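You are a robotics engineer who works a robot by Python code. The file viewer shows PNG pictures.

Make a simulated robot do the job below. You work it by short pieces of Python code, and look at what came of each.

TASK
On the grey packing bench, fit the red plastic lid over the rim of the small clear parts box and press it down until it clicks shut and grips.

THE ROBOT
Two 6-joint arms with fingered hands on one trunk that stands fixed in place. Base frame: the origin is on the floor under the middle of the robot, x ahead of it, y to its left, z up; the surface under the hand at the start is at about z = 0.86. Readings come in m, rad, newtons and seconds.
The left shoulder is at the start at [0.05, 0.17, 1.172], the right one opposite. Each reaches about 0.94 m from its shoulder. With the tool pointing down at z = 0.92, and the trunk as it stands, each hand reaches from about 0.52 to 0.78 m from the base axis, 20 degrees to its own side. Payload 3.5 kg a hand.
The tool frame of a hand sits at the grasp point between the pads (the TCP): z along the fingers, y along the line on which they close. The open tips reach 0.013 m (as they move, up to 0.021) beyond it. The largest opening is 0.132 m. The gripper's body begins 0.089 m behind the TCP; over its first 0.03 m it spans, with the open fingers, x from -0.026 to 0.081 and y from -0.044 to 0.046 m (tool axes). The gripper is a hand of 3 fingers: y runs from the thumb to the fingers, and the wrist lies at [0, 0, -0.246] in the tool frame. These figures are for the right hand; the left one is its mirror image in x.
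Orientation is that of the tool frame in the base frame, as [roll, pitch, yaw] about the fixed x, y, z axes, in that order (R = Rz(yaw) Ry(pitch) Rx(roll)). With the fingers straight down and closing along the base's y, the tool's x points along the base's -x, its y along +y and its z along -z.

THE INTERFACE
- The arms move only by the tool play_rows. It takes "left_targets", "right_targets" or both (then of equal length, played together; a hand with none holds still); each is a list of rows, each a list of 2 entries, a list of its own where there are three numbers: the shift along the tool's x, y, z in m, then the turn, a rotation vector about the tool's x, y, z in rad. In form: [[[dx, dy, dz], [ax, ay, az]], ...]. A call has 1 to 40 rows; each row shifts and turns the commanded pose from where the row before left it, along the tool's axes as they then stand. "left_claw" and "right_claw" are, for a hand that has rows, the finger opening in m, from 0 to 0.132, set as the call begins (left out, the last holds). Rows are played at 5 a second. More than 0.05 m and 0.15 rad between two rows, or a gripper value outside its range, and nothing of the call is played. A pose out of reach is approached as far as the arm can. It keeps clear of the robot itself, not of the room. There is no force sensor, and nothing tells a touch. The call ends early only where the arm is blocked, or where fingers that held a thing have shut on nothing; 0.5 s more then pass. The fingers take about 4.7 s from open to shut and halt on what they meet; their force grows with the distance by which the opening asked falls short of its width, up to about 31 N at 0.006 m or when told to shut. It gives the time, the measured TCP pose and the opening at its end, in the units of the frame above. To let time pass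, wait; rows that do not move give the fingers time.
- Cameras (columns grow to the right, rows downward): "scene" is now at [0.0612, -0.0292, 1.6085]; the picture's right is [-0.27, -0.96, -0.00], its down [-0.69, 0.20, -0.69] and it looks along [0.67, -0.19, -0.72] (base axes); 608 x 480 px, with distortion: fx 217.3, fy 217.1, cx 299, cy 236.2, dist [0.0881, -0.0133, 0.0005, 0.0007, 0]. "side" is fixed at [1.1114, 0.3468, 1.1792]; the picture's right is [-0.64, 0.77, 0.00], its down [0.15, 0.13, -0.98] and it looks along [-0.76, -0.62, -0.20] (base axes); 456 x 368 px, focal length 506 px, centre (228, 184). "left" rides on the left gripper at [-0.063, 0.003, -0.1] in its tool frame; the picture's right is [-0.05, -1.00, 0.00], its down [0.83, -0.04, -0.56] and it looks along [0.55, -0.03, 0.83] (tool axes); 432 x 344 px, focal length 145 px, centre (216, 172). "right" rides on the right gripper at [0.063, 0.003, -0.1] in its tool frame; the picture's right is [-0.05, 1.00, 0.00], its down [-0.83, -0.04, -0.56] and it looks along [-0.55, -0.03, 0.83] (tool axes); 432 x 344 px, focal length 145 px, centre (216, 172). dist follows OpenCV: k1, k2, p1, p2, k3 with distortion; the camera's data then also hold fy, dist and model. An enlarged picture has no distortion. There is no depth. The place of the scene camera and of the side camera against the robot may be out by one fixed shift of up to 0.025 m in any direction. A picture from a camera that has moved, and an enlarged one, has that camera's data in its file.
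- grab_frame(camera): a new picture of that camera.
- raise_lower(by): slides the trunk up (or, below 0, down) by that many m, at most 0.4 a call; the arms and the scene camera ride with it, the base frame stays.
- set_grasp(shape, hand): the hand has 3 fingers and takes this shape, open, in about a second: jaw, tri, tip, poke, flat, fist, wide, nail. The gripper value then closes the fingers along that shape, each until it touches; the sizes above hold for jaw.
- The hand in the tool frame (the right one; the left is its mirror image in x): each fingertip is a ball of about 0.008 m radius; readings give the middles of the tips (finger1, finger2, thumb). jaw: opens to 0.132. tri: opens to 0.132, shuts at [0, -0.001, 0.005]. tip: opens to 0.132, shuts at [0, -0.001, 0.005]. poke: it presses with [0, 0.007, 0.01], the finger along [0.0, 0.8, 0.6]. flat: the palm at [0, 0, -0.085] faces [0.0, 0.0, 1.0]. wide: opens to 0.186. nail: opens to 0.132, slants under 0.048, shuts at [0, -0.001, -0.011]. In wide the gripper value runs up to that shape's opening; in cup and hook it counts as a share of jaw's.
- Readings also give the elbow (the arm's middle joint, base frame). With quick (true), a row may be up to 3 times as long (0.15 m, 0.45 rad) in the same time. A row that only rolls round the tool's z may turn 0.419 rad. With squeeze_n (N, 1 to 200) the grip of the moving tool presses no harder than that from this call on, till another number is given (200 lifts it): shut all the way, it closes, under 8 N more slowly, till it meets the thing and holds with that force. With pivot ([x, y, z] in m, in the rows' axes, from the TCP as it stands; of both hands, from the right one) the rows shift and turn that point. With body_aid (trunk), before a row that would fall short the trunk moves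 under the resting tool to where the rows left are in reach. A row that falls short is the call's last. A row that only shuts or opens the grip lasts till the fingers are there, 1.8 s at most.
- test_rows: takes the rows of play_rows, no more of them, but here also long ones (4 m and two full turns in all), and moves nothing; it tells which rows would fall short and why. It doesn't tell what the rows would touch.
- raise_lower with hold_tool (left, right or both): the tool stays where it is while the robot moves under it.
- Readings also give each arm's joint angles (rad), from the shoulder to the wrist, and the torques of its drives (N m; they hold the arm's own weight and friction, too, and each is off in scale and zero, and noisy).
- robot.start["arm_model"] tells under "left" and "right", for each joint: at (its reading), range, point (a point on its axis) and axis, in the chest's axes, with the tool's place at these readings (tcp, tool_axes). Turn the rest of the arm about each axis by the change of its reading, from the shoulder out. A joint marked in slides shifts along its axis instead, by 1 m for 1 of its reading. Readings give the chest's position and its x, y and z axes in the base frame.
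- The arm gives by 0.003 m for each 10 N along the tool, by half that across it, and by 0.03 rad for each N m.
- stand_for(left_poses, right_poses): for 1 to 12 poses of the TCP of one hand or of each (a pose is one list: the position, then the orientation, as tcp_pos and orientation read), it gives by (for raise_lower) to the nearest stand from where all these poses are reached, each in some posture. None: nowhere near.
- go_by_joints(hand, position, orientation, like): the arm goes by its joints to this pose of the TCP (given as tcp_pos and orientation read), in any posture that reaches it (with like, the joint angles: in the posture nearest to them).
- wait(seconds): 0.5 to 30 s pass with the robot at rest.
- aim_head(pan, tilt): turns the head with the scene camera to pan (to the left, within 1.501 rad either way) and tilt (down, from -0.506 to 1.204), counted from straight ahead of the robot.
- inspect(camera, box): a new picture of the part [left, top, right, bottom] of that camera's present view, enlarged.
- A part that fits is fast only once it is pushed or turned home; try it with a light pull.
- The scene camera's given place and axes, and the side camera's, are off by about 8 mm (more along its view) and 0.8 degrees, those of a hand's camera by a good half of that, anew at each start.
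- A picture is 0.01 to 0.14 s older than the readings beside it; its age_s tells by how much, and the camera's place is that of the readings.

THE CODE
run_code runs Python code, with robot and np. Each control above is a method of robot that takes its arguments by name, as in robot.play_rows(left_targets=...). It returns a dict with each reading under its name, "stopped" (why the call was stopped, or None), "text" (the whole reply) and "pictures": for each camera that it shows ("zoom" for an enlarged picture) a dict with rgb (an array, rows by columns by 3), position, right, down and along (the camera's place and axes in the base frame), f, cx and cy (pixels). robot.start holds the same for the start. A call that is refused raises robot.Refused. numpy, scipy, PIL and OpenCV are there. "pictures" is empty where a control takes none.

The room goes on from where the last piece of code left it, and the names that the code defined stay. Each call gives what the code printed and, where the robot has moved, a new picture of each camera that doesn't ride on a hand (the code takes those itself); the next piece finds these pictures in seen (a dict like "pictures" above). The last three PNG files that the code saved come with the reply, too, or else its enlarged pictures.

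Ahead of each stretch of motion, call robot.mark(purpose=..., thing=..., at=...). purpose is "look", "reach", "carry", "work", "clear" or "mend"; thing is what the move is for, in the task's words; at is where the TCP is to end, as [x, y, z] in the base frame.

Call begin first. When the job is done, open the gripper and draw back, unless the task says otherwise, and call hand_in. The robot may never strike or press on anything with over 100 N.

Request:
begin()

```text
The code runs in /workdir/runs/start0.
time_s: 0.0
left_tcp_pos: [0.5696, 0.0958, 1.1249]
left_orientation: [3.141, 0.001, 3.141]
left_finger_gap: 0.132
left_shape: jaw
left_fingertips: [[-0.0128, 0.0742, 0.0052], [0.0121, 0.0739, 0.0042], [-0.0009, -0.0748, 0.0043]]
left_joint angles: [-0.141, 1.937, 0.0, 0.141, 0.0, -1.936, 1.712]
left_joint torques: [0.19, 12.37, 0.09, 8.9, -0.07, 0.05, 0.06]
left_elbow: [0.4767, 0.1103, 1.3373]
right_tcp_pos: [0.5316, -0.4077, 1.1793]
right_orientation: [-3.141, 0.001, 3.141]
right_finger_gap: 0.1318
right_shape: jaw
right_fingertips: [[0.0116, 0.0742, 0.0049], [-0.0123, 0.0737, 0.0051], [0.0, -0.0754, 0.004]]
right_joint angles: [0.457, 2.012, 0.0, 0.173, 0.002, -2.011, -2.028]
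right_joint torques: [-0.02, 13.76, 0.4, 9.03, -0.01, -0.09, 0.09]
right_elbow: [0.4494, -0.3675, 1.3825]
trunk travel left (down, up): [-0.657, 0.053]
chest position: [-0.0006, 0.0002, 1.1711]
chest axes: [[1.0, 0.0004, -0.0001], [-0.0004, 1.0, 0.0004], [0.0001, -0.0004, 1.0]]
head pan, tilt: [-0.276, 0.805]
at 0 s; pictures: scene, side
```

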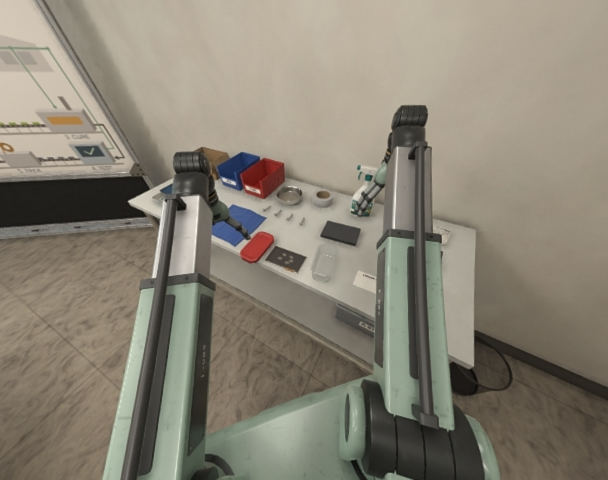

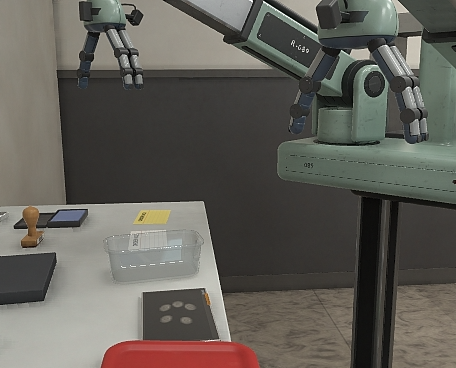

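```python
from PIL import Image
import json
def save(p,name,scale=1):
    im=Image.fromarray(np.asarray(p['rgb']).astype(np.uint8))
    if scale!=1: im=im.resize((int(im.width*scale),int(im.height*scale)),Image.LANCZOS)
    im.save(name)
def meta(p): return {k:v for k,v in p.items() if k!='rgb'}
print(robot.start.keys())
for k,p in robot.start['pictures'].items(): print(k,meta(p))
z1=robot.inspect(camera='scene',box=[230,210,350,300])['pictures']['zoom']
print(meta(z1),z1['rgb'].shape)
save(z1,'z1.png')
z2=robot.inspect(camera='side',box=[90,210,270,368])['pictures']['zoom']
save(z2,'z2.png')
print(meta(z2),z2['rgb'].shape)
print(robot.start['arm_model'])
```

```text
dict_keys(['stopped', 'text', 'time_s', 'left_tcp_pos', 'left_orientation', 'left_finger_gap', 'left_shape', 'left_fingertips', 'left_joint angles', 'left_joint torques', 'left_elbow', 'right_tcp_pos', 'right_orientation', 'right_finger_gap', 'right_shape', 'right_fingertips', 'right_joint angles', 'right_joint torques', 'right_elbow', 'trunk travel left (down, up)', 'chest position', 'chest axes', 'head pan, tilt', 'pictures', 'arm_model'])
scene {'position': array([ 0.0612, -0.0292,  1.6085]), 'right': array([-2.727e-01, -9.621e-01, -3.000e-04]), 'down': array([-0.6937,  0.1969, -0.6928]), 'along': array([ 0.6666, -0.1887, -0.7211]), 'f': 217.3, 'cx': 299.0, 'cy': 236.2, 'fy': 217.1, 'dist': array([ 0.0881, -0.0133,  0.0005,  0.0007,  0.    ]), 'model': 'radial', 'age_s': 0.043}
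right {'position': array([ 0.4691, -0.4037,  1.2798]), 'right': array([ 0.0506,  0.9988, -0.0012]), 'down': array([ 0.8293, -0.0414,  0.5572]), 'along': array([ 0.5565, -0.0292, -0.8303]), 'f': 145.2, 'cx': 216.0, 'cy': 172.0, 'age_s': 0.032}
left {'position': array([0.6315, 0.0984, 1.2256]), 'right': array([ 5.330e-02, -9.986e-01, -3.000e-04]), 'down': array([-0.8305, -0.0444,  0.5553]), 'along': array([-0.5545, -0.0294, -0.8317]), 'f': 145.2, 'cx': 216.0, 'cy': 172.0, 'age_s': 0.039}
side {'position': array([1.1114, 0.3468, 1.1792]), 'right': array([-0.6361,  0.7716,  0.    ]), 'down': array([ 0.154 ,  0.127 , -0.9799]), 'along': array([-0.756 , -0.6233, -0.1996]), 'f': 505.5, 'cx': 228.0, 'cy': 184.0, 'age_s': 0.05}
{'position': array([ 0.0612, -0.0292,  1.6085]), 'right': array([-2.727e-01, -9.621e-01, -3.000e-04]), 'down': array([-0.6937,  0.1969, -0.6928]), 'along': array([ 0.6666, -0.1887, -0.7211]), 'f': 1109.4, 'cx': 348.9, 'cy': 145.1, 'age_s': 0.043} (480, 608, 3)
{'position': array([1.1114, 0.3468, 1.1792]), 'right': array([-0.6361,  0.7716,  0.    ]), 'down': array([ 0.154 ,  0.127 , -0.9799]), 'along': array([-0.756 , -0.6233, -0.1996]), 'f': 1177.5, 'cx': 339.8, 'cy': -60.6, 'age_s': 0.05} (368, 456, 3)
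{'left': {'at': [-0.14137, 1.93679, 0.00017, 0.14172, -0.00017, -1.93644, 1.71252], 'range': [[-1.8675, 1.8675], [0.66323, 2.40855], [0.0, 0.0], [0.0, 0.27925], [-2.86234, 2.86234], [-2.00713, 2.00713], [-3.00197, 3.00197]], 'point': [[0.0499, 0.1704, -0.1294], [0.0498, 0.1704, 0.0006], [0.3272, 0.131, 0.1081], [0.4767, 0.1097, 0.166], [0.4767, 0.1097, 0.166], [0.5692, 0.0966, 0.2018], [0.5692, 0.0965, 0.1368]], 'axis': [[-0.0001, 0.0004, 1.0], [-0.1409, -0.99, 0.0003], [0.0, 0.0, 0.0], [0.9244, -0.1314, 0.358], [-0.9244, 0.1314, -0.358], [-0.1409, -0.99, 0.0002], [-0.0005, 0.0003, 1.0]], 'slides': [False, False, False, True, False, False, False], 'tcp': [0.5693, 0.0965, -0.0446], 'tool_axes': [[-1.0, -0.0004, -0.0005], [-0.0004, 1.0, -0.0003], [0.0005, -0.0003, -1.0]]}, 'right': {'at': [0.45815, 2.01236, 0.0, 0.17296, 0.00087, -2.0101, -2.02825], 'range': [[-1.8675, 1.8675], [0.66323, 2.40855], [0.0, 0.0], [0.0, 0.27925], [-2.86234, 2.86234], [-2.00713, 2.00713], [-3.00197, 3.00197]], 'point': [[0.0499, -0.1696, -0.1292], [0.0498, -0.1696, 0.0008], [0.2931, -0.2895, 0.129], [0.4496, -0.3666, 0.2116], [0.4496, -0.3666, 0.2116], [0.5307, -0.4066, 0.2543], [0.5309, -0.4066, 0.1893]], 'axis': [[0.0001, -0.0004, -1.0], [-0.4422, -0.8969, 0.0003], [0.0, 0.0, 0.0], [0.8108, -0.3997, 0.4275], [0.8108, -0.3997, 0.4275], [-0.4419, -0.8971, -0.0006], [0.0025, -0.0006, -1.0]], 'slides': [False, False, False, True, False, False, False], 'tcp': [0.5313, -0.4067, 0.008], 'tool_axes': [[-1.0, 0.0002, -0.0025], [0.0002, 1.0, -0.0006], [0.0025, -0.0006, -1.0]]}}
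at 0 s; pictures: z1.png, z2.png
```

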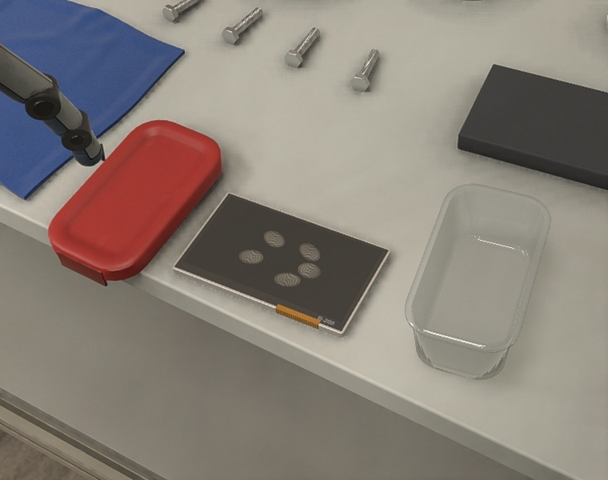

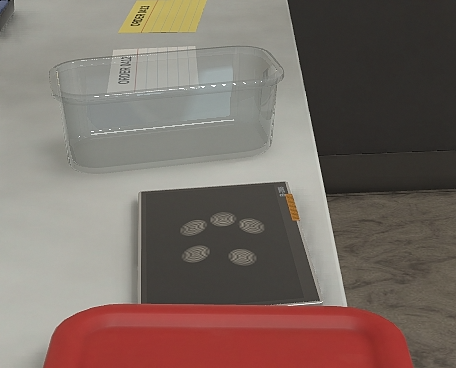

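```python
zl=robot.inspect(camera='scene',box=[234,226,284,270])['pictures']['zoom']
zb=robot.inspect(camera='scene',box=[298,240,350,286])['pictures']['zoom']
print(meta(zl),meta(zb))
save(zl,'zl.png',1.5);save(zb,'zb.png',1.5)
L0=robot.grab_frame(camera='left')['pictures']['left']
R0=robot.grab_frame(camera='right')['pictures']['right']
im=np.hstack([L0['rgb'],R0['rgb']])
save({'rgb':im},'h.png',1.8)
```

```text
{'position': array([ 0.0612, -0.0292,  1.6085]), 'right': array([-2.727e-01, -9.621e-01, -3.000e-04]), 'down': array([-0.6937,  0.1969, -0.6928]), 'along': array([ 0.6666, -0.1887, -0.7211]), 'f': 2374.6, 'cx': 738.1, 'cy': 111.3, 'age_s': 0.043} {'position': array([ 0.0612, -0.0292,  1.6085]), 'right': array([-2.727e-01, -9.621e-01, -3.000e-04]), 'down': array([-0.6937,  0.1969, -0.6928]), 'along': array([ 0.6666, -0.1887, -0.7211]), 'f': 2276.8, 'cx': 43.3, 'cy': -39.6, 'age_s': 0.043}
at 0 s; pictures: zl.png, zb.png, h.png
```

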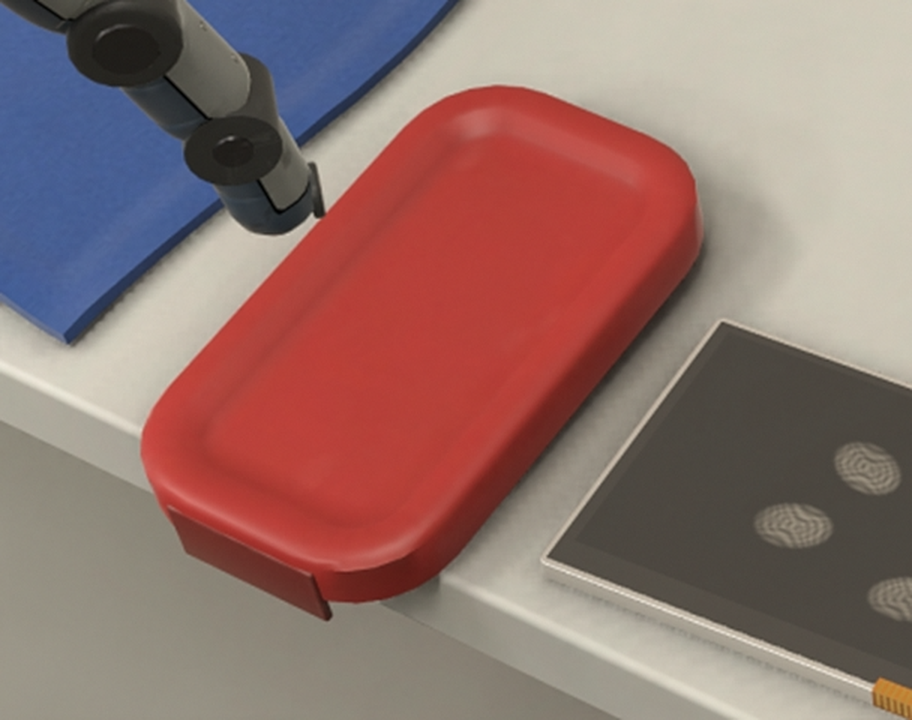

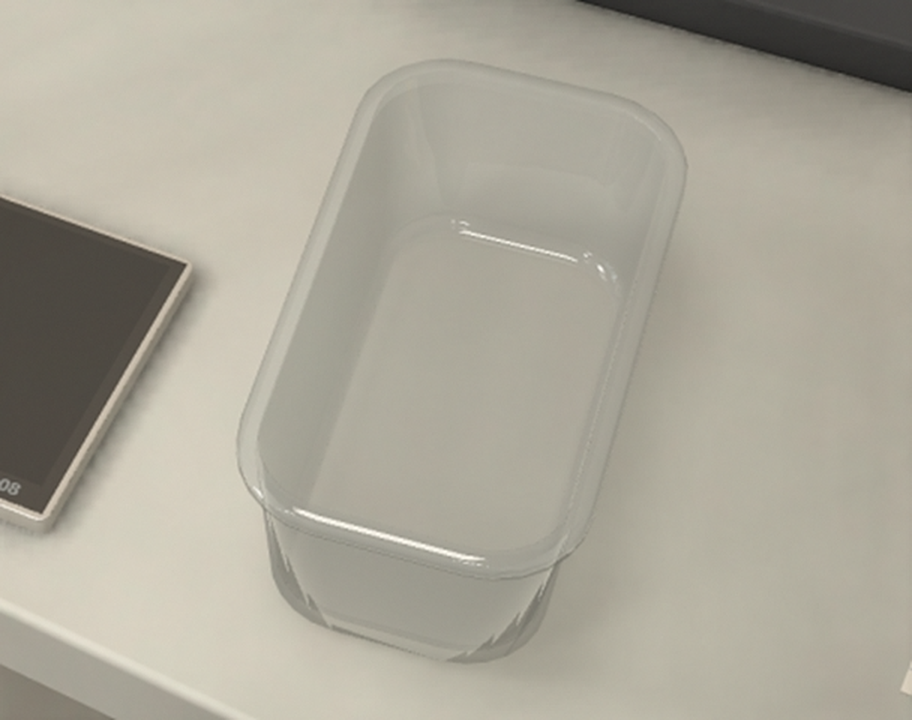

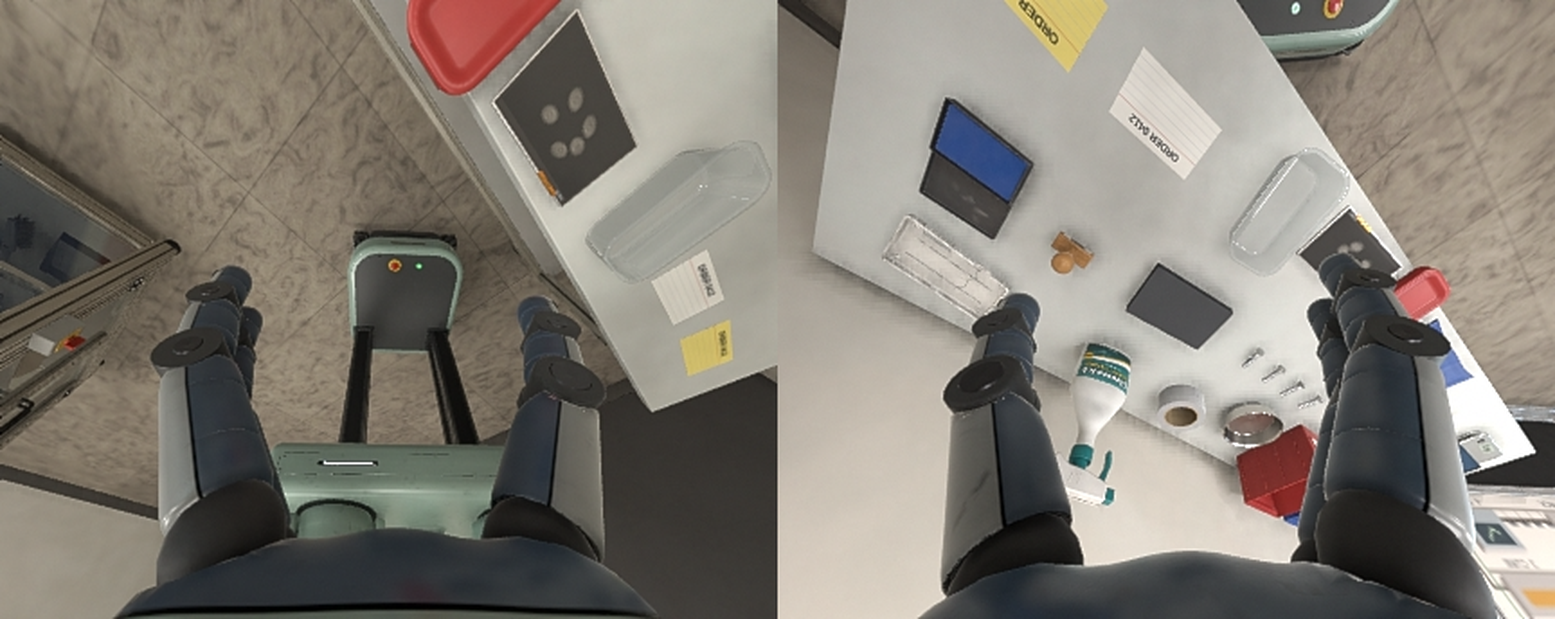

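```python
zLl=robot.inspect(camera='left',box=[215,0,365,120])['pictures']['zoom']
zLb=robot.inspect(camera='left',box=[312,65,432,165])['pictures']['zoom']
zRb=robot.inspect(camera='right',box=[240,70,380,185])['pictures']['zoom']
for z in (zLl,zLb,zRb): print(meta(z),z['rgb'].shape)
save(zLl,'a.png',2);save(zLb,'b.png',2);save(zRb,'c.png',2)
```

```text
{'position': array([0.6315, 0.0984, 1.2256]), 'right': array([ 5.330e-02, -9.986e-01, -3.000e-04]), 'down': array([-0.8305, -0.0444,  0.5553]), 'along': array([-0.5545, -0.0294, -0.8317]), 'f': 416.3, 'cx': 3.9, 'cy': 493.1, 'age_s': 0.039} (344, 432, 3)
{'position': array([0.6315, 0.0984, 1.2256]), 'right': array([ 5.330e-02, -9.986e-01, -3.000e-04]), 'down': array([-0.8305, -0.0444,  0.5553]), 'along': array([-0.5545, -0.0294, -0.8317]), 'f': 499.6, 'cx': -311.0, 'cy': 368.1, 'age_s': 0.039} (344, 432, 3)
{'position': array([ 0.4691, -0.4037,  1.2798]), 'right': array([ 0.0506,  0.9988, -0.0012]), 'down': array([ 0.8293, -0.0414,  0.5572]), 'along': array([ 0.5565, -0.0292, -0.8303]), 'f': 434.4, 'cx': -65.2, 'cy': 305.1, 'age_s': 0.032} (344, 432, 3)
at 0 s; pictures: a.png, b.png, c.png
```

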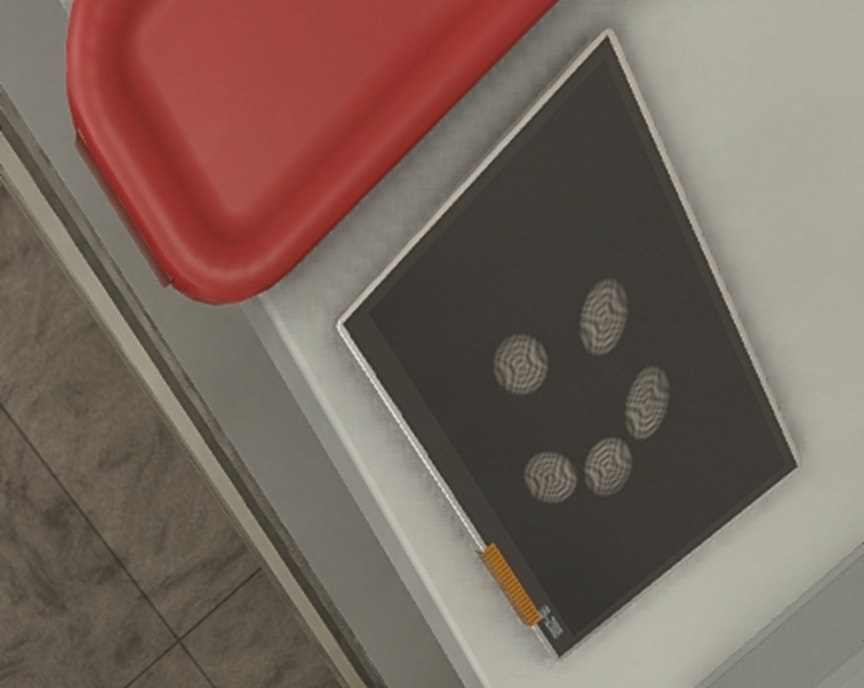

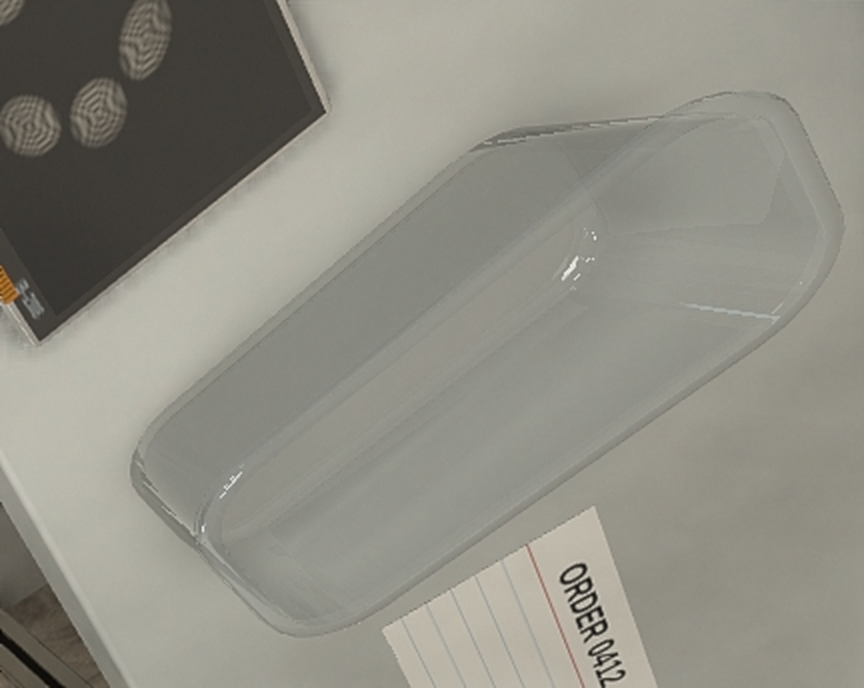

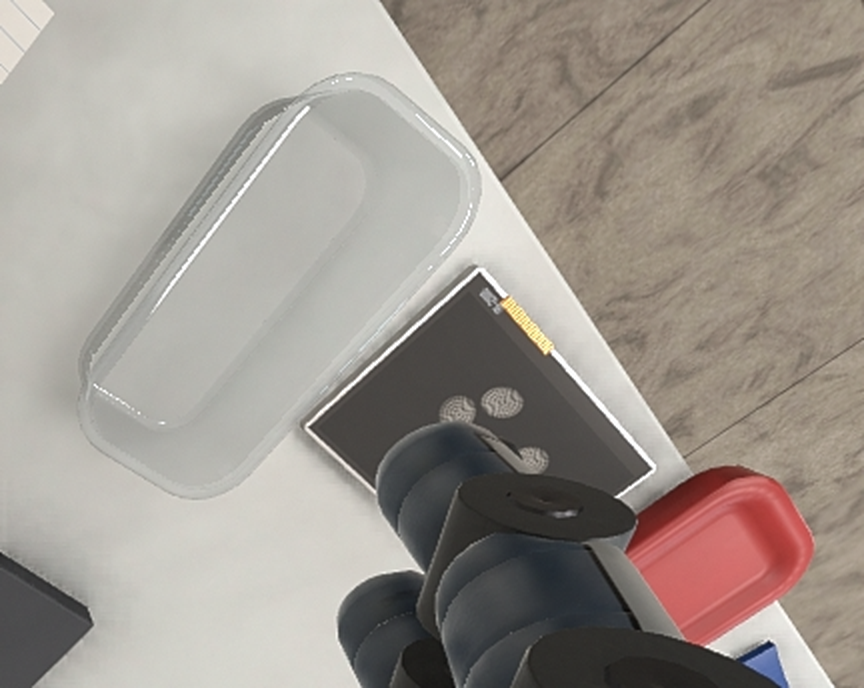

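```python
from scipy.spatial.transform import Rotation as Rot
from scipy.optimize import least_squares
def camR(p): 
    M=np.array([p['right'],p['down'],p['along']]).T
    u,s,vt=np.linalg.svd(M); return u@vt
def ray(p,u,v,s=1):
    # u,v in saved image of scale s
    u=(u+0.5)/s-0.5; v=(v+0.5)/s-0.5
    d=camR(p)@np.array([(u-p['cx'])/p['f'],(v-p['cy'])/p.get('fy',p['f']),1]); return np.array(p['position']),d/np.linalg.norm(d)
def onz(p,u,v,z,s=1):
    o,d=ray(p,u,v,s); return o+d*(z-o[2])/d[2]
def tri(rs):
    A=np.zeros((3,3));b=np.zeros(3)
    for o,d in rs:
        M=np.eye(3)-np.outer(d,d);A+=M;b+=M@o
    x=np.linalg.solve(A,b)
    return x,[round(float(np.linalg.norm(np.cross(x-o,d))),4) for o,d in rs]
obs={'A':[('scene',zl,543,561,1.5),('left',zLl,338,323,2),('right',zRb,656,467,2),('side',z2,322,303,1)],
'B':[('scene',zl,723,320,1.5),('left',zLl,610,30,2)],
'C':[('scene',zb,191,262,1.5),('left',zLl,799,463,2),('right',zRb,304,427,2),('side',z2,139,192,1)],
'D':[('scene',zb,45,520,1.5),('left',zLl,559,659,2),('right',zRb,480,267,2),('side',z2,287,181,1)]}
np.set_printoptions(precision=4,suppress=True)
for k,o in obs.items():
    print(k,tri([ray(p,u,v,s) for c,p,u,v,s in o]))
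    for c,p,u,v,s in o: print('   ',c,onz(p,u,v,0.864,s))
zs=robot.inspect(camera='side',box=[95,215,215,300])['pictures']['zoom'];save(zs,'a.png',2)
zs2=robot.inspect(camera='side',box=[95,280,265,368])['pictures']['zoom'];save(zs2,'b.png',2)
print(meta(zs),meta(zs2))
```

```text
A (array([ 0.6678, -0.0255,  0.8631]), [0.021, 0.0125, 0.0152, 0.0045])
    scene [ 0.6521 -0.0427  0.864 ]
    left [ 0.668  -0.0121  0.864 ]
    right [ 0.6785 -0.007   0.864 ]
    side [ 0.6727 -0.0271  0.864 ]
B (array([ 0.7584, -0.1041,  0.8154]), [0.0074, 0.0074])
    scene [ 0.7219 -0.105   0.864 ]
    left [ 0.7393 -0.0738  0.864 ]
C (array([ 0.6366, -0.2088,  0.8621]), [0.0204, 0.0116, 0.0162, 0.005])
    scene [ 0.6211 -0.2239  0.864 ]
    left [ 0.6372 -0.1924  0.864 ]
    right [ 0.6472 -0.1941  0.864 ]
    side [ 0.6387 -0.2129  0.864 ]
D (array([ 0.5634, -0.1465,  0.8633]), [0.0197, 0.011, 0.0153, 0.0035])
    scene [ 0.55  -0.162  0.864]
    left [ 0.5653 -0.1331  0.864 ]
    right [ 0.5735 -0.1316  0.864 ]
    side [ 0.5639 -0.1503  0.864 ]
{'position': array([1.1114, 0.3468, 1.1792]), 'right': array([-0.6361,  0.7716,  0.    ]), 'down': array([ 0.154 ,  0.127 , -0.9799]), 'along': array([-0.756 , -0.6233, -0.1996]), 'f': 1921.0, 'cx': 505.4, 'cy': -95.3, 'age_s': 0.05} {'position': array([1.1114, 0.3468, 1.1792]), 'right': array([-0.6361,  0.7716,  0.    ]), 'down': array([ 0.154 ,  0.127 , -0.9799]), 'along': array([-0.756 , -0.6233, -0.1996]), 'f': 1356.0, 'cx': 356.8, 'cy': -125.6, 'age_s': 0.05}
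at 0 s; pictures: a.png, b.png
```

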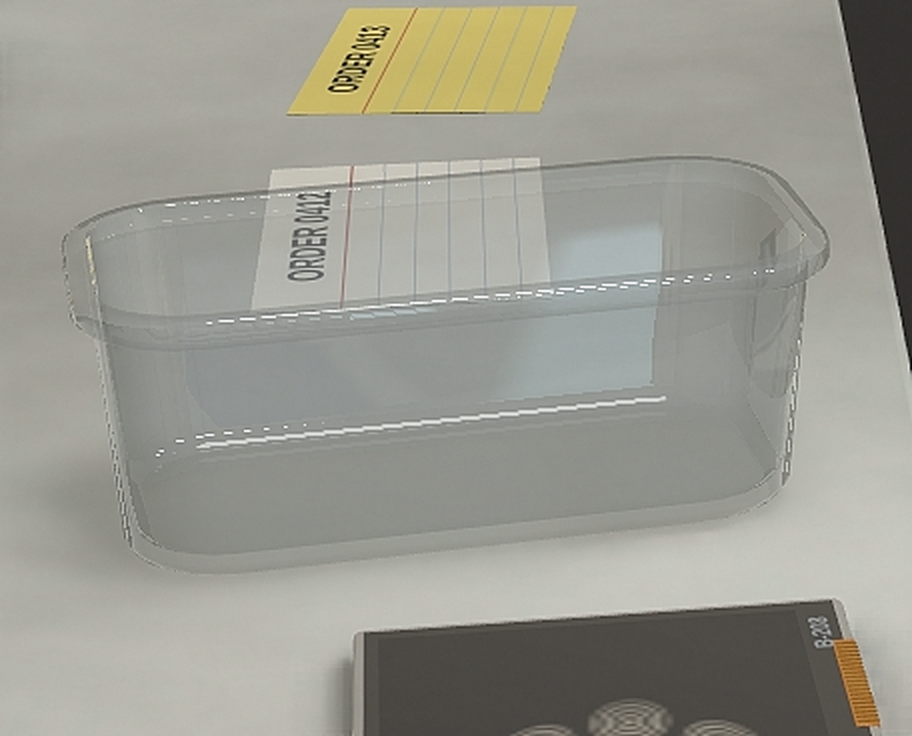

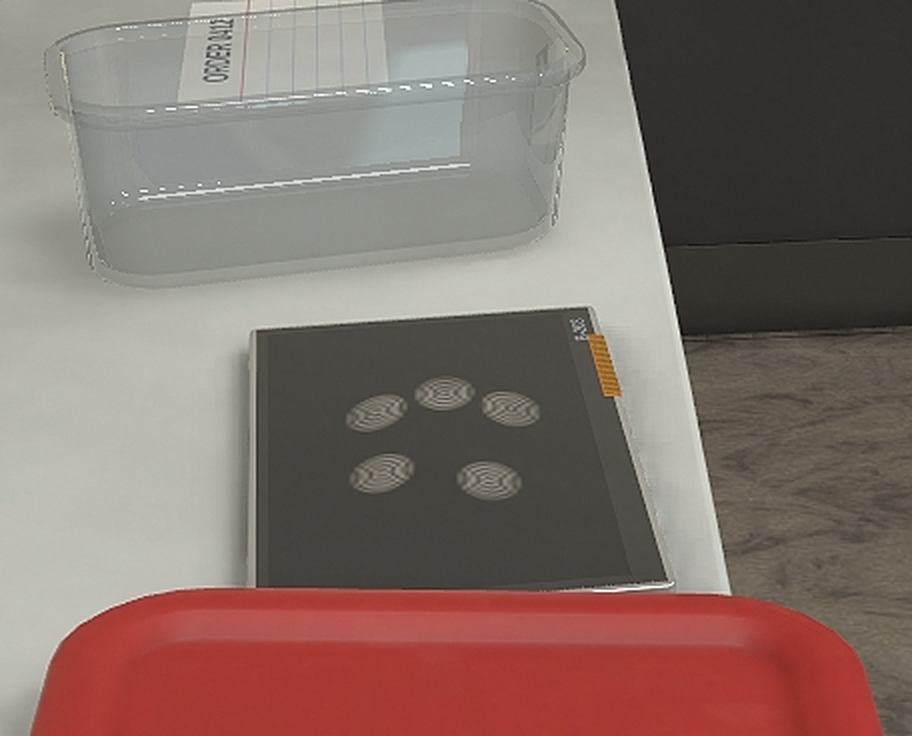

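```python
zf1=robot.inspect(camera='side',box=[60,20,160,100])['pictures']['zoom'];save(zf1,'a.png',2)
zf2=robot.inspect(camera='side',box=[275,40,445,160])['pictures']['zoom'];save(zf2,'b.png',2)
zf3=robot.inspect(camera='scene',box=[330,170,400,225])['pictures']['zoom'];save(zf3,'c.png',1.5)
def proj(p,X,s=1):
    x=(np.atleast_2d(X)-np.array(p['position']))@camR(p)
    uv=np.c_[x[:,0]/x[:,2]*p['f']+p['cx'],x[:,1]/x[:,2]*p.get('fy',p['f'])+p['cy']]
    return (uv+0.5)*s-0.5
def pose(r,h): return np.array(r[h+'_tcp_pos']),Rot.from_euler('xyz',r[h+'_orientation']).as_matrix()
def tips(r,h):
    p,R=pose(r,h); return p+np.array(r[h+'_fingertips'])@R.T
S=robot.start
print(proj(zf1,tips(S,'right'),2));print(proj(zf2,tips(S,'left'),2));print(proj(zf3,tips(S,'right'),1.5));print(proj(zl,tips(S,'left'),1.5))
```

```text
[[746.4103 586.3057]
 [645.9285 587.8158]
 [224.0339 579.0686]]
[[787.6971 581.8333]
 [829.8737 565.8816]
 [151.4371 526.8511]]
[[311.0255 537.4943]
 [269.5543 476.6753]
 [842.4754 400.2591]]
[[-686.8646  254.4411]
 [-695.8274  348.1179]
 [ 130.4495  139.2632]]
at 0 s; pictures: a.png, b.png, c.png
```

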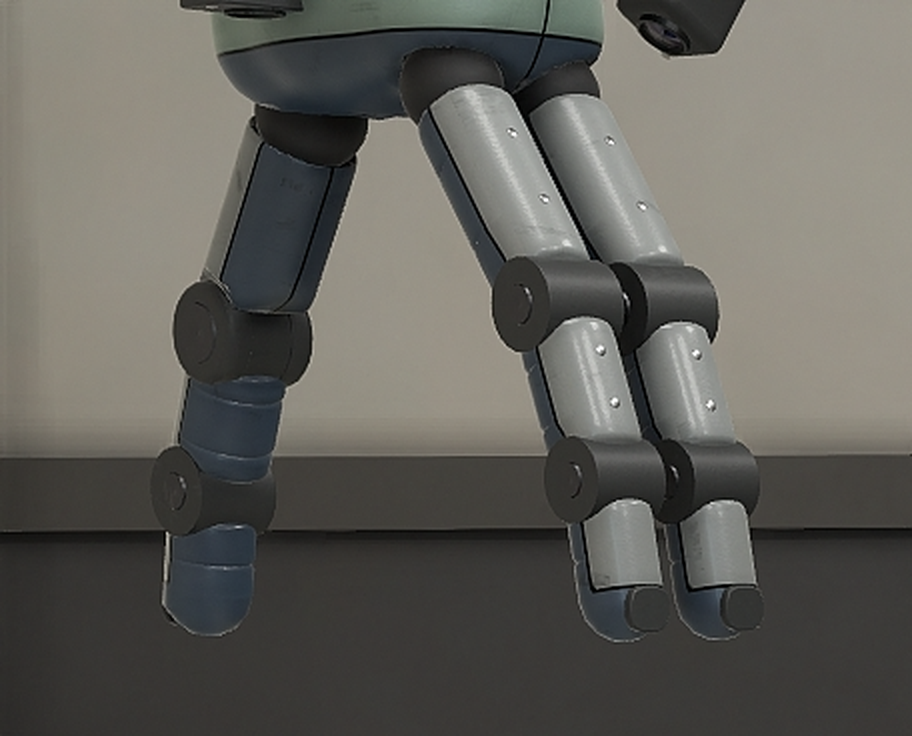

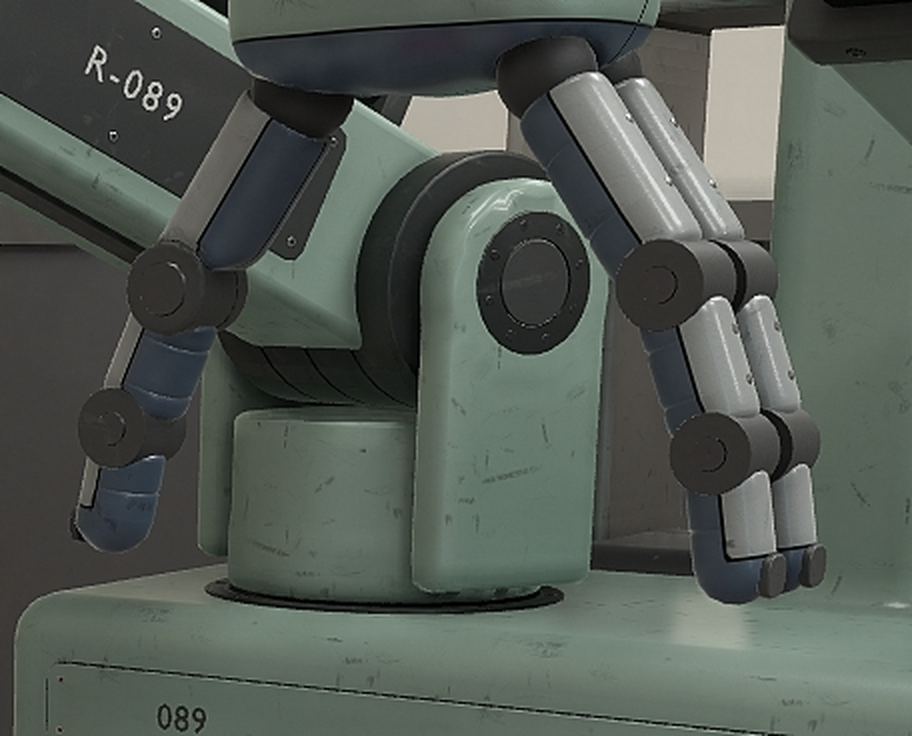

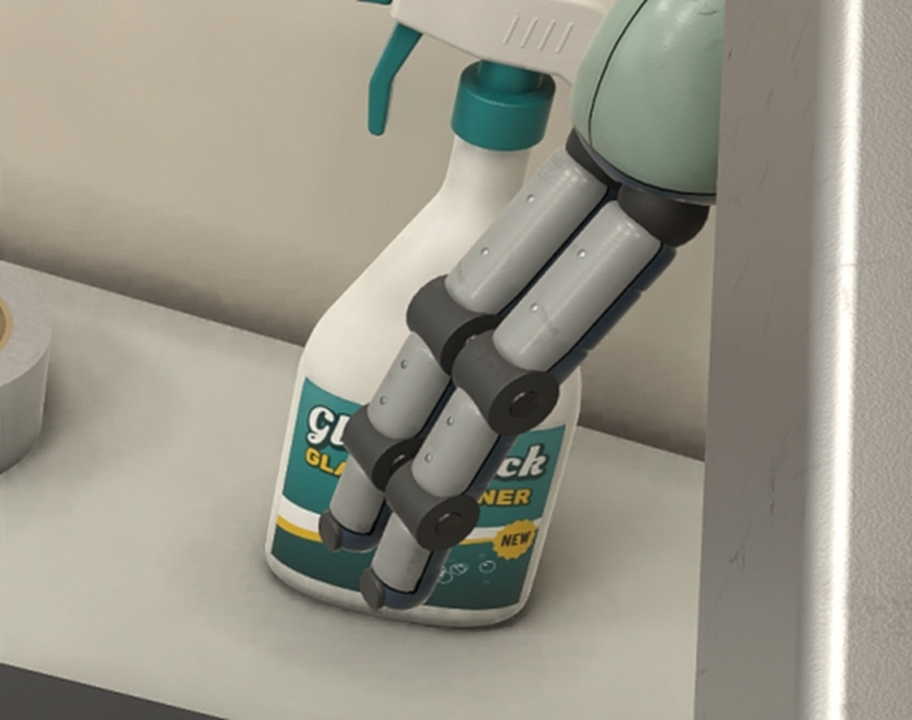

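```python
zLc=robot.inspect(camera='left',box=[345,130,432,215])['pictures']['zoom'];save(zLc,'a.png',2)
zRc=robot.inspect(camera='right',box=[130,0,260,105])['pictures']['zoom'];save(zRc,'b.png',2)
zSc=robot.inspect(camera='scene',box=[305,212,405,297])['pictures']['zoom'];save(zSc,'c.png',1.5)
```

```text
at 0 s; pictures: a.png, b.png, c.png
```

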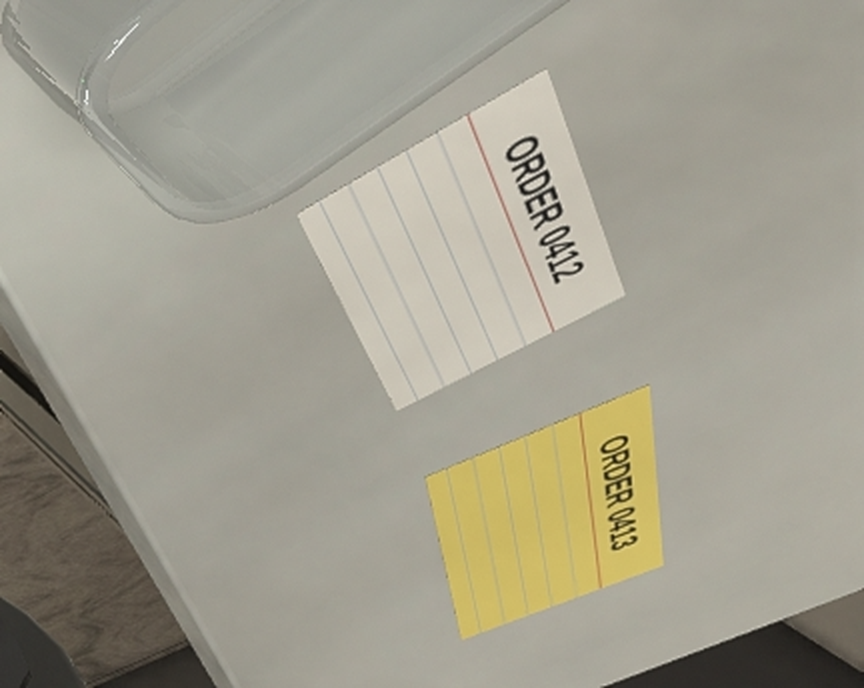

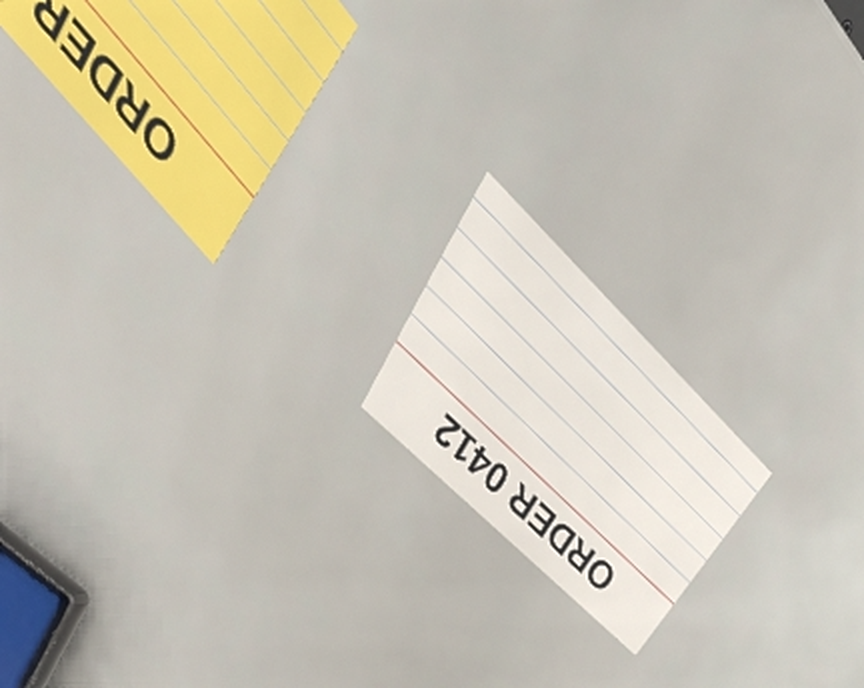

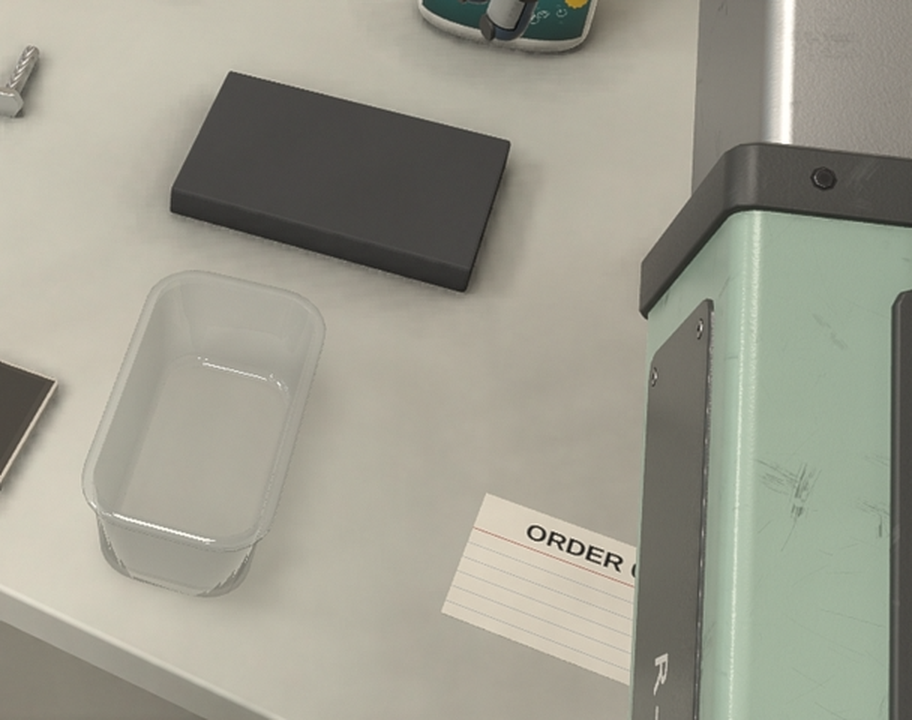

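```python
obs={'A':[('scene',zl,542,561,1.5),('left',zLl,338,323,2),('right',zRb,656,467,2),('side',zs2,672,583,2)],
'B':[('scene',zl,723,320,1.5),('left',zLl,610,30,2)],
'C':[('scene',zb,191,262,1.5),('left',zLl,800,464,2),('right',zRb,304,427,2),('side',zs2,250,330,2)],
'D':[('scene',zb,45,518,1.5),('left',zLl,559,659,2),('right',zRb,480,267,2),('side',zs2,591,307,2)],
'wFL':[('left',zLc,548,69,2),('right',zRc,636,655,2),('scene',zSc,486,492,1.5)],
'wNL':[('left',zLc,297,214,2),('right',zRc,772,473,2),('scene',zSc,441,612,1.5)],
'wNR':[('left',zLc,396,411,2),('right',zRc,488,171,2),('side',zs,540,157,2)],
'wFR':[('left',zLc,625,295,2),('right',zRc,361,406,2),('side',zs,272,169,2)],
'yFL':[('left',zLc,649,384,2),('right',zRc,214,265,2),('side',zs,287,114,2)],
'yNL':[('left',zLc,425,477,2),('right',zRc,358,25,2),('side',zs,542,112,2)],
'yNR':[('left',zLc,462,640,2),('side',zs,577,6,2)],
'yFR':[('left',zLc,664,565,2),('side',zs,347,8,2)],
'f1':[('left',zLl,521,364,2),('scene',zl,794,525,1.5),('side',zs2,490,481,2)],
'f2':[('left',zLl,604,317,2),('scene',zl,868,468,1.5),('side',zs2,381,473,2)],
'f3':[('left',zLl,551,477,2),('right',zRb,502,402,2),('side',zs2,511,409,2)],
}
tR=tips(S,'right');tL=tips(S,'left')
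known=[(tR[0],'side',zf1,713,601,2),(tR[1],'side',zf1,617,603,2),(tR[2],'side',zf1,208,594,2),
(tL[0],'side',zf2,730,568,2),(tL[2],'side',zf2,115,514,2),
(tR[0],'scene',zf3,400,577,1.5),(tR[1],'scene',zf3,357,520,1.5),(tL[2],'scene',zl,270,187,1.5),(tR[0],'right',zRb,440,484,2)]
cams=['scene','side','left','right']
def corr(p,d):
    R=camR(p); q=dict(p); q['position']=np.array(p['position'])+R@d[:3]
    R2=R@Rot.from_rotvec(d[3:6]).as_matrix(); q['right'],q['down'],q['along']=R2.T; return q
def solveBA(obs,known):
    names=list(obs)
    X0=np.concatenate([tri([ray(p,u,v,s) for c,p,u,v,s in obs[k]])[0] for k in names])
    def res(x):
        D={c:x[6*i:6*i+6] for i,c in enumerate(cams)};r=[]
        zt,zp=x[24:26];X=x[26:].reshape(-1,3)
        for k,Xk in zip(names,X):
            for c,p,u,v,s in obs[k]:
                o,d=ray(corr(p,D[c]),u,v,s); r+=list(np.cross(Xk-o,d)/0.0005)
            if k[0] in 'wy': r.append((Xk[2]-zt)/0.0003)
            elif k[0] in 'ABCDf': r.append((Xk[2]-zp)/0.0005)
        for Xk,c,p,u,v,s in known:
            o,d=ray(corr(p,D[c]),u,v,s); r+=list(np.cross(Xk-o,d)/0.0012)
        for c in cams:
            sp,sr=(0.015,0.014) if c in('scene','side') else (0.004,0.008)
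            r+=list(D[c][:3]/sp)+list(D[c][3:]/sr)
        return np.array(r)
    sol=least_squares(res,np.r_[np.zeros(24),0.86,0.865,X0])
    return sol,names
sol,names=solveBA(obs,known)
D={c:sol.x[6*i:6*i+6] for i,c in enumerate(cams)}
print(D,sol.x[24:26],sol.cost,np.abs(sol.fun).max())
cov=np.linalg.inv(sol.jac.T@sol.jac);print(np.sqrt(np.diag(cov))[24:29])
PTS=dict(zip(names,sol.x[26:].reshape(-1,3)));print(PTS)
```

```text
{'scene': array([-0.0114,  0.0005, -0.0094,  0.014 , -0.0171, -0.0007]), 'side': array([ 0.0167,  0.0037, -0.0024,  0.0041, -0.0126,  0.0047]), 'left': array([-0.0013, -0.0017, -0.0071, -0.0023,  0.0096,  0.0097]), 'right': array([-0.0029, -0.0022, -0.0029,  0.0052, -0.0066,  0.0021])} [0.863  0.8675] 16.51830286587964 1.763201522006028
[0.0013 0.0012 0.0017 0.0012 0.0013]
{'A': array([ 0.6726, -0.0167,  0.867 ]), 'B': array([ 0.7445, -0.0793,  0.8674]), 'C': array([ 0.641 , -0.2013,  0.8674]), 'D': array([ 0.5682, -0.1391,  0.8674]), 'wFL': array([ 0.5191, -0.3857,  0.8631]), 'wNL': array([ 0.4624, -0.3354,  0.863 ]), 'wNR': array([ 0.3784, -0.4299,  0.863 ]), 'wFR': array([ 0.435 , -0.4806,  0.8631]), 'yFL': array([ 0.3954, -0.5224,  0.8631]), 'yNL': array([ 0.345 , -0.4653,  0.863 ]), 'yNR': array([ 0.2496, -0.5503,  0.8631]), 'yFR': array([ 0.2998, -0.6079,  0.8631]), 'f1': array([ 0.6649, -0.0837,  0.8679]), 'f2': array([ 0.6791, -0.1074,  0.8679]), 'f3': array([ 0.6323, -0.1082,  0.8679])}
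at 0 s; pictures: none, as the robot has not moved
```

```python
import cv2
def rrect(cx,cy,yaw,a,b,r,z,n=24,m=30):
    pts=[]
    cs=[(a-r,b-r),(-(a-r),b-r),(-(a-r),-(b-r)),(a-r,-(b-r))]
    arcs=[]
    for i,(x,y) in enumerate(cs):
        t=np.linspace(i*np.pi/2,(i+1)*np.pi/2,n); arcs.append(np.c_[x+r*np.cos(t),y+r*np.sin(t)])
    for i in range(4):
        pts.append(arcs[i]); pts.append(np.linspace(arcs[i][-1],arcs[(i+1)%4][0],m)[1:-1])
    P=np.vstack(pts); c,s=np.cos(yaw),np.sin(yaw)
    return np.c_[cx+P[:,0]*c-P[:,1]*s,cy+P[:,0]*s+P[:,1]*c,np.full(len(P),z)]
def raycurve(o,d,C):
    Q=(C-o); Q=Q-np.outer(Q@d,d); A=Q;B=np.roll(Q,-1,0);E=B-A
    t=np.clip(-(A*E).sum(1)/((E*E).sum(1)+1e-15),0,1); return np.linalg.norm(A+E*t[:,None],axis=1).min()
rim=[('scene',zb,1.5,[(445,59),(400,67),(365,95),(350,128),(300,262),(245,412),(237,445),(245,485),(490,578),(540,571),(580,548),(598,505),(640,350),(680,205),(687,170),(675,133),(640,104),(600,90),(520,72)]),
('left',zLb,2,[(745,91),(790,106),(825,165),(843,215),(830,275),(780,328),(600,446),(450,553),(360,615),(305,637),(265,622),(225,572),(690,103)]),
('right',zRb,2,[(350,72),(390,86),(440,123),(472,155),(481,190),(468,235),(240,475),(195,499),(160,490),(110,460),(80,415)]),
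('side',zs,2,[(680,156),(400,178),(150,200),(85,217),(62,245),(760,164),(800,200),(829,245),(820,275),(750,292),(75,325)])]
rays=[ray(corr(p,D[c]),u,v,s) for c,p,s,l in rim for u,v in l]
def rs(x):
    C=rrect(*x[:7]); return np.array([raycurve(o,d,C)-x[7] for o,d in rays]+[(x[7]-0.002)*0.3])
b0=least_squares(lambda x:np.array([raycurve(o,d,rrect(*x)) for o,d in rays]),[0.57,-0.25,-0.55,0.085,0.045,0.02,0.92]);print(b0.x,np.abs(b0.fun).max())
x=np.r_[b0.x,0.002];x[3:6]-=0.002
b1=least_squares(rs,x);print(b1.x,b1.fun*1000)
def overlay(p,curves,name,s=2):
    im=cv2.resize(np.asarray(p['rgb']).astype(np.uint8),None,fx=s,fy=s,interpolation=cv2.INTER_CUBIC)
    cols=[(0,255,0),(0,120,255),(255,255,0),(255,0,255)]
    for i,C in enumerate(curves):
        uv=proj(p,C,s); cv2.polylines(im,[np.round(uv*16).astype(np.int32)],True,cols[i%4],1,cv2.LINE_AA,4)
    if name: Image.fromarray(im).save(name)
    return im
overlay(corr(zb,D['scene']),[rrect(*b1.x[:7])],'a.png',1.5)
overlay(corr(zs,D['side']),[rrect(*b1.x[:7])],'b.png',2)
# lid silhouettes
def redmask(p):
    a=np.asarray(p['rgb']).astype(float); return (a[...,0]>1.55*a[...,1])&(a[...,0]>1.5*a[...,2])&(a[...,0]>45)&(a[...,1]<1.4*a[...,2]+8)
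def redcontour(p):
    m=redmask(p).astype(np.uint8); cs,_=cv2.findContours(m,cv2.RETR_EXTERNAL,cv2.CHAIN_APPROX_NONE); c=max(cs,key=cv2.contourArea)[:,0,:]
    h,w=m.shape; return c[(c[:,0]>1)&(c[:,0]<w-2)&(c[:,1]>1)&(c[:,1]<h-2)]
print('tab top R',tri([ray(corr(zl,D['scene']),312,574,1.5),ray(corr(zLl,D['left']),167,284,2)]))
print('tab top L',tri([ray(corr(zl,D['scene']),167,508,1.5),ray(corr(zLl,D['left']),76,133,2)]))
```

```text
[ 0.5685 -0.2541 -0.5985  0.0813  0.045   0.0243  0.9199] 0.002880176149922373
[ 0.5685 -0.2539 -0.5949  0.0796  0.0436  0.0238  0.9197  0.0017] [-0.2211 -0.1302 -0.1829  0.0444 -0.1541 -0.5875 -0.5465  0.3147  0.3264
  0.2223  0.9367  0.3455 -0.0915 -0.3553 -0.4043  0.0393  0.1838  0.504
  0.2336 -1.2719 -0.7224  0.4247 -0.0175  0.4773  0.0578 -1.4331 -1.3956
 -1.3835  0.4375  0.0035 -1.2706 -0.1528 -0.1586 -0.8239  0.5033 -0.0688
 -0.1836  0.704  -0.8022 -0.2812  0.666   0.907  -1.3878  0.5436  0.8015
  0.7536  0.7354 -0.4972  0.6039 -0.1845 -0.2821  2.1726  1.2857  0.734
 -0.0952]
tab top R (array([0.6796, 0.0437, 0.8721]), [0.001, 0.001])
tab top L (array([0.7133, 0.0782, 0.872 ]), [0.0001, 0.0001])
at 0 s; pictures: a.png, b.png
```

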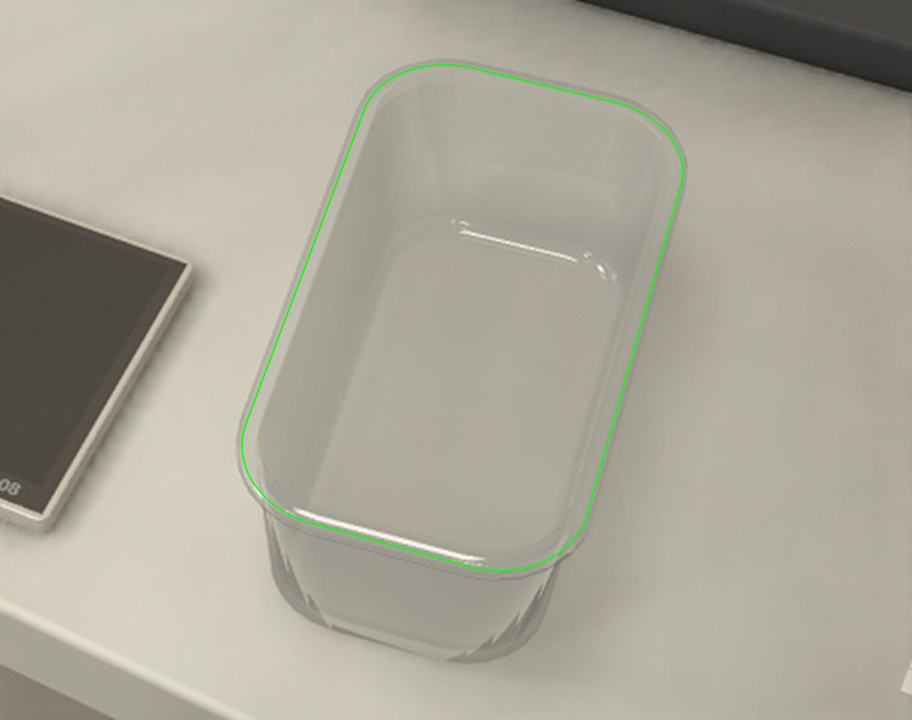

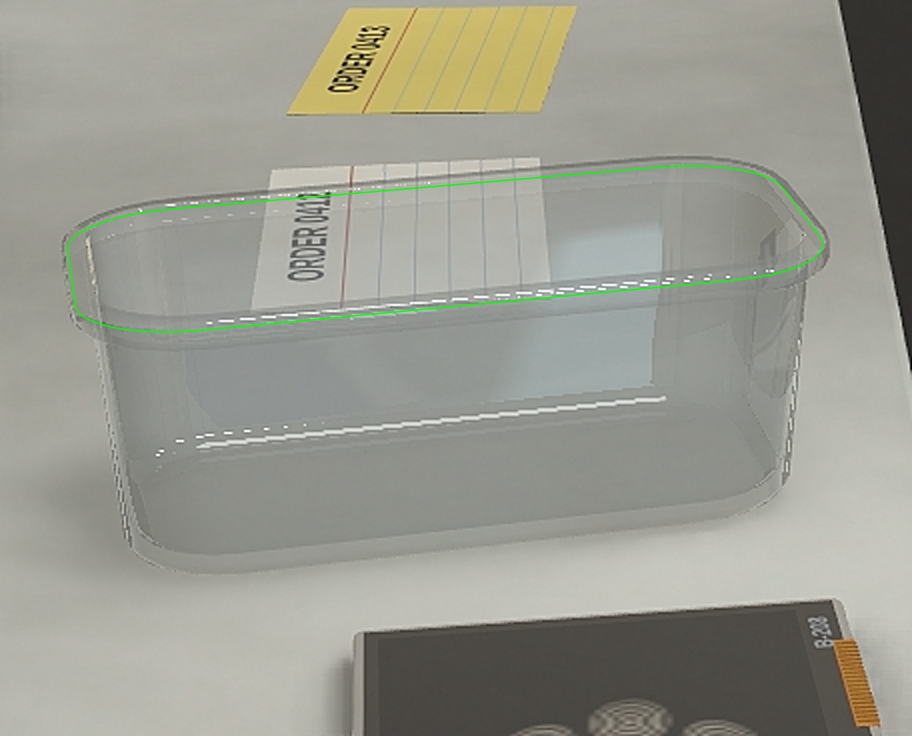

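```python
def hull_sd(uv,pts):
    H=cv2.convexHull(uv.astype(np.float32),returnPoints=False)[:,0]; A=uv[H];B=np.roll(A,-1,0);E=B-A
    L=np.linalg.norm(E,axis=1);k=L>1e-6;A,E,L=A[k],E[k],L[k]
    N=np.c_[E[:,1],-E[:,0]]/L[:,None]
    if ((uv.mean(0)-A)*N).sum(1).mean()>0: N=-N
    return (pts@N.T-(A*N).sum(1)).max(1)
def lidlocal(a,b,r,h,e):
    L=[rrect(0,0,0,a,b,r,0,m=2)]
    for t in np.linspace(0,np.pi/2,5):
        i=e*(1-np.cos(t)); L.append(rrect(0,0,0,a-i,b-i,r-i,h-e+e*np.sin(t),m=2))
    return np.vstack(L)
def Rz(y): return Rot.from_euler('z',y).as_matrix()
c1=redcontour(zl); c1=c1[~((c1[:,0]>105)&(c1[:,0]<226)&(c1[:,1]>330))]; c1=c1[~((abs(c1[:,0]-212)<15)&(abs(c1[:,1]-145)<15))]
c2=redcontour(zLl); c2=c2[~((c2[:,0]<90)&(c2[:,1]>60))]
c3=redcontour(zs2)
c4=redcontour(zRb); c4=c4[(c4[:,0]>352)|((c4[:,1]<255)&(c4[:,0]>322))]
data=[(corr(zl,D['scene']),c1[::5]),(corr(zLl,D['left']),c2[::4]),(corr(zs2,D['side']),c3[::4]),(corr(zRb,D['right']),c4[::4])]
def rl(x):
    P=lidlocal(*x[3:8])@Rz(x[2]).T+[x[0],x[1],x[8]]
    r=[]
    for p,c in data:
        dist=(np.array([x[0],x[1],x[8]])-p['position'])@p['along']
        r+=list((hull_sd(proj(p,P),c.astype(float))+0.5)*dist/p['f']*1000)
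    return np.array(r+[(x[8]-0.8625)*5000,(x[7]-0.004)*1000])
l1=least_squares(rl,[0.755,0.0,-0.77,0.085,0.048,0.027,0.016,0.004,0.8625],loss='soft_l1',f_scale=0.5,x_scale=0.01,diff_step=1e-4)
print(l1.x,np.std(l1.fun))
x=l1.x
for (p,c),n,s in zip(data,'abc',(1.5,2,2)):
    overlay(p,[rrect(*x[:6],x[8]),rrect(*x[:6],x[8]+x[6]-x[7])],n+'.png',s)
for h in ('left','right'):
    ps=[[x[0],x[1],0.875,np.pi,0,np.pi+x[2]],[x[0],x[1],0.97,np.pi,0,np.pi+x[2]],[0.5685,-0.254,0.97,np.pi,0,np.pi-0.595],[0.5685,-0.254,0.91,np.pi,0,np.pi-0.595]]
    try: print(h,robot.stand_for(**{h+'_poses':[[float(v) for v in q] for q in ps]})['text'])
    except Exception as e: print(e)
```

```text
[ 0.7599  0.     -0.751   0.0855  0.0482  0.0273  0.0211  0.0064  0.8626] 1.8728346066026655
left by: None
right by: None
at 0 s; pictures: scene, side, a.png, b.png, c.png
```

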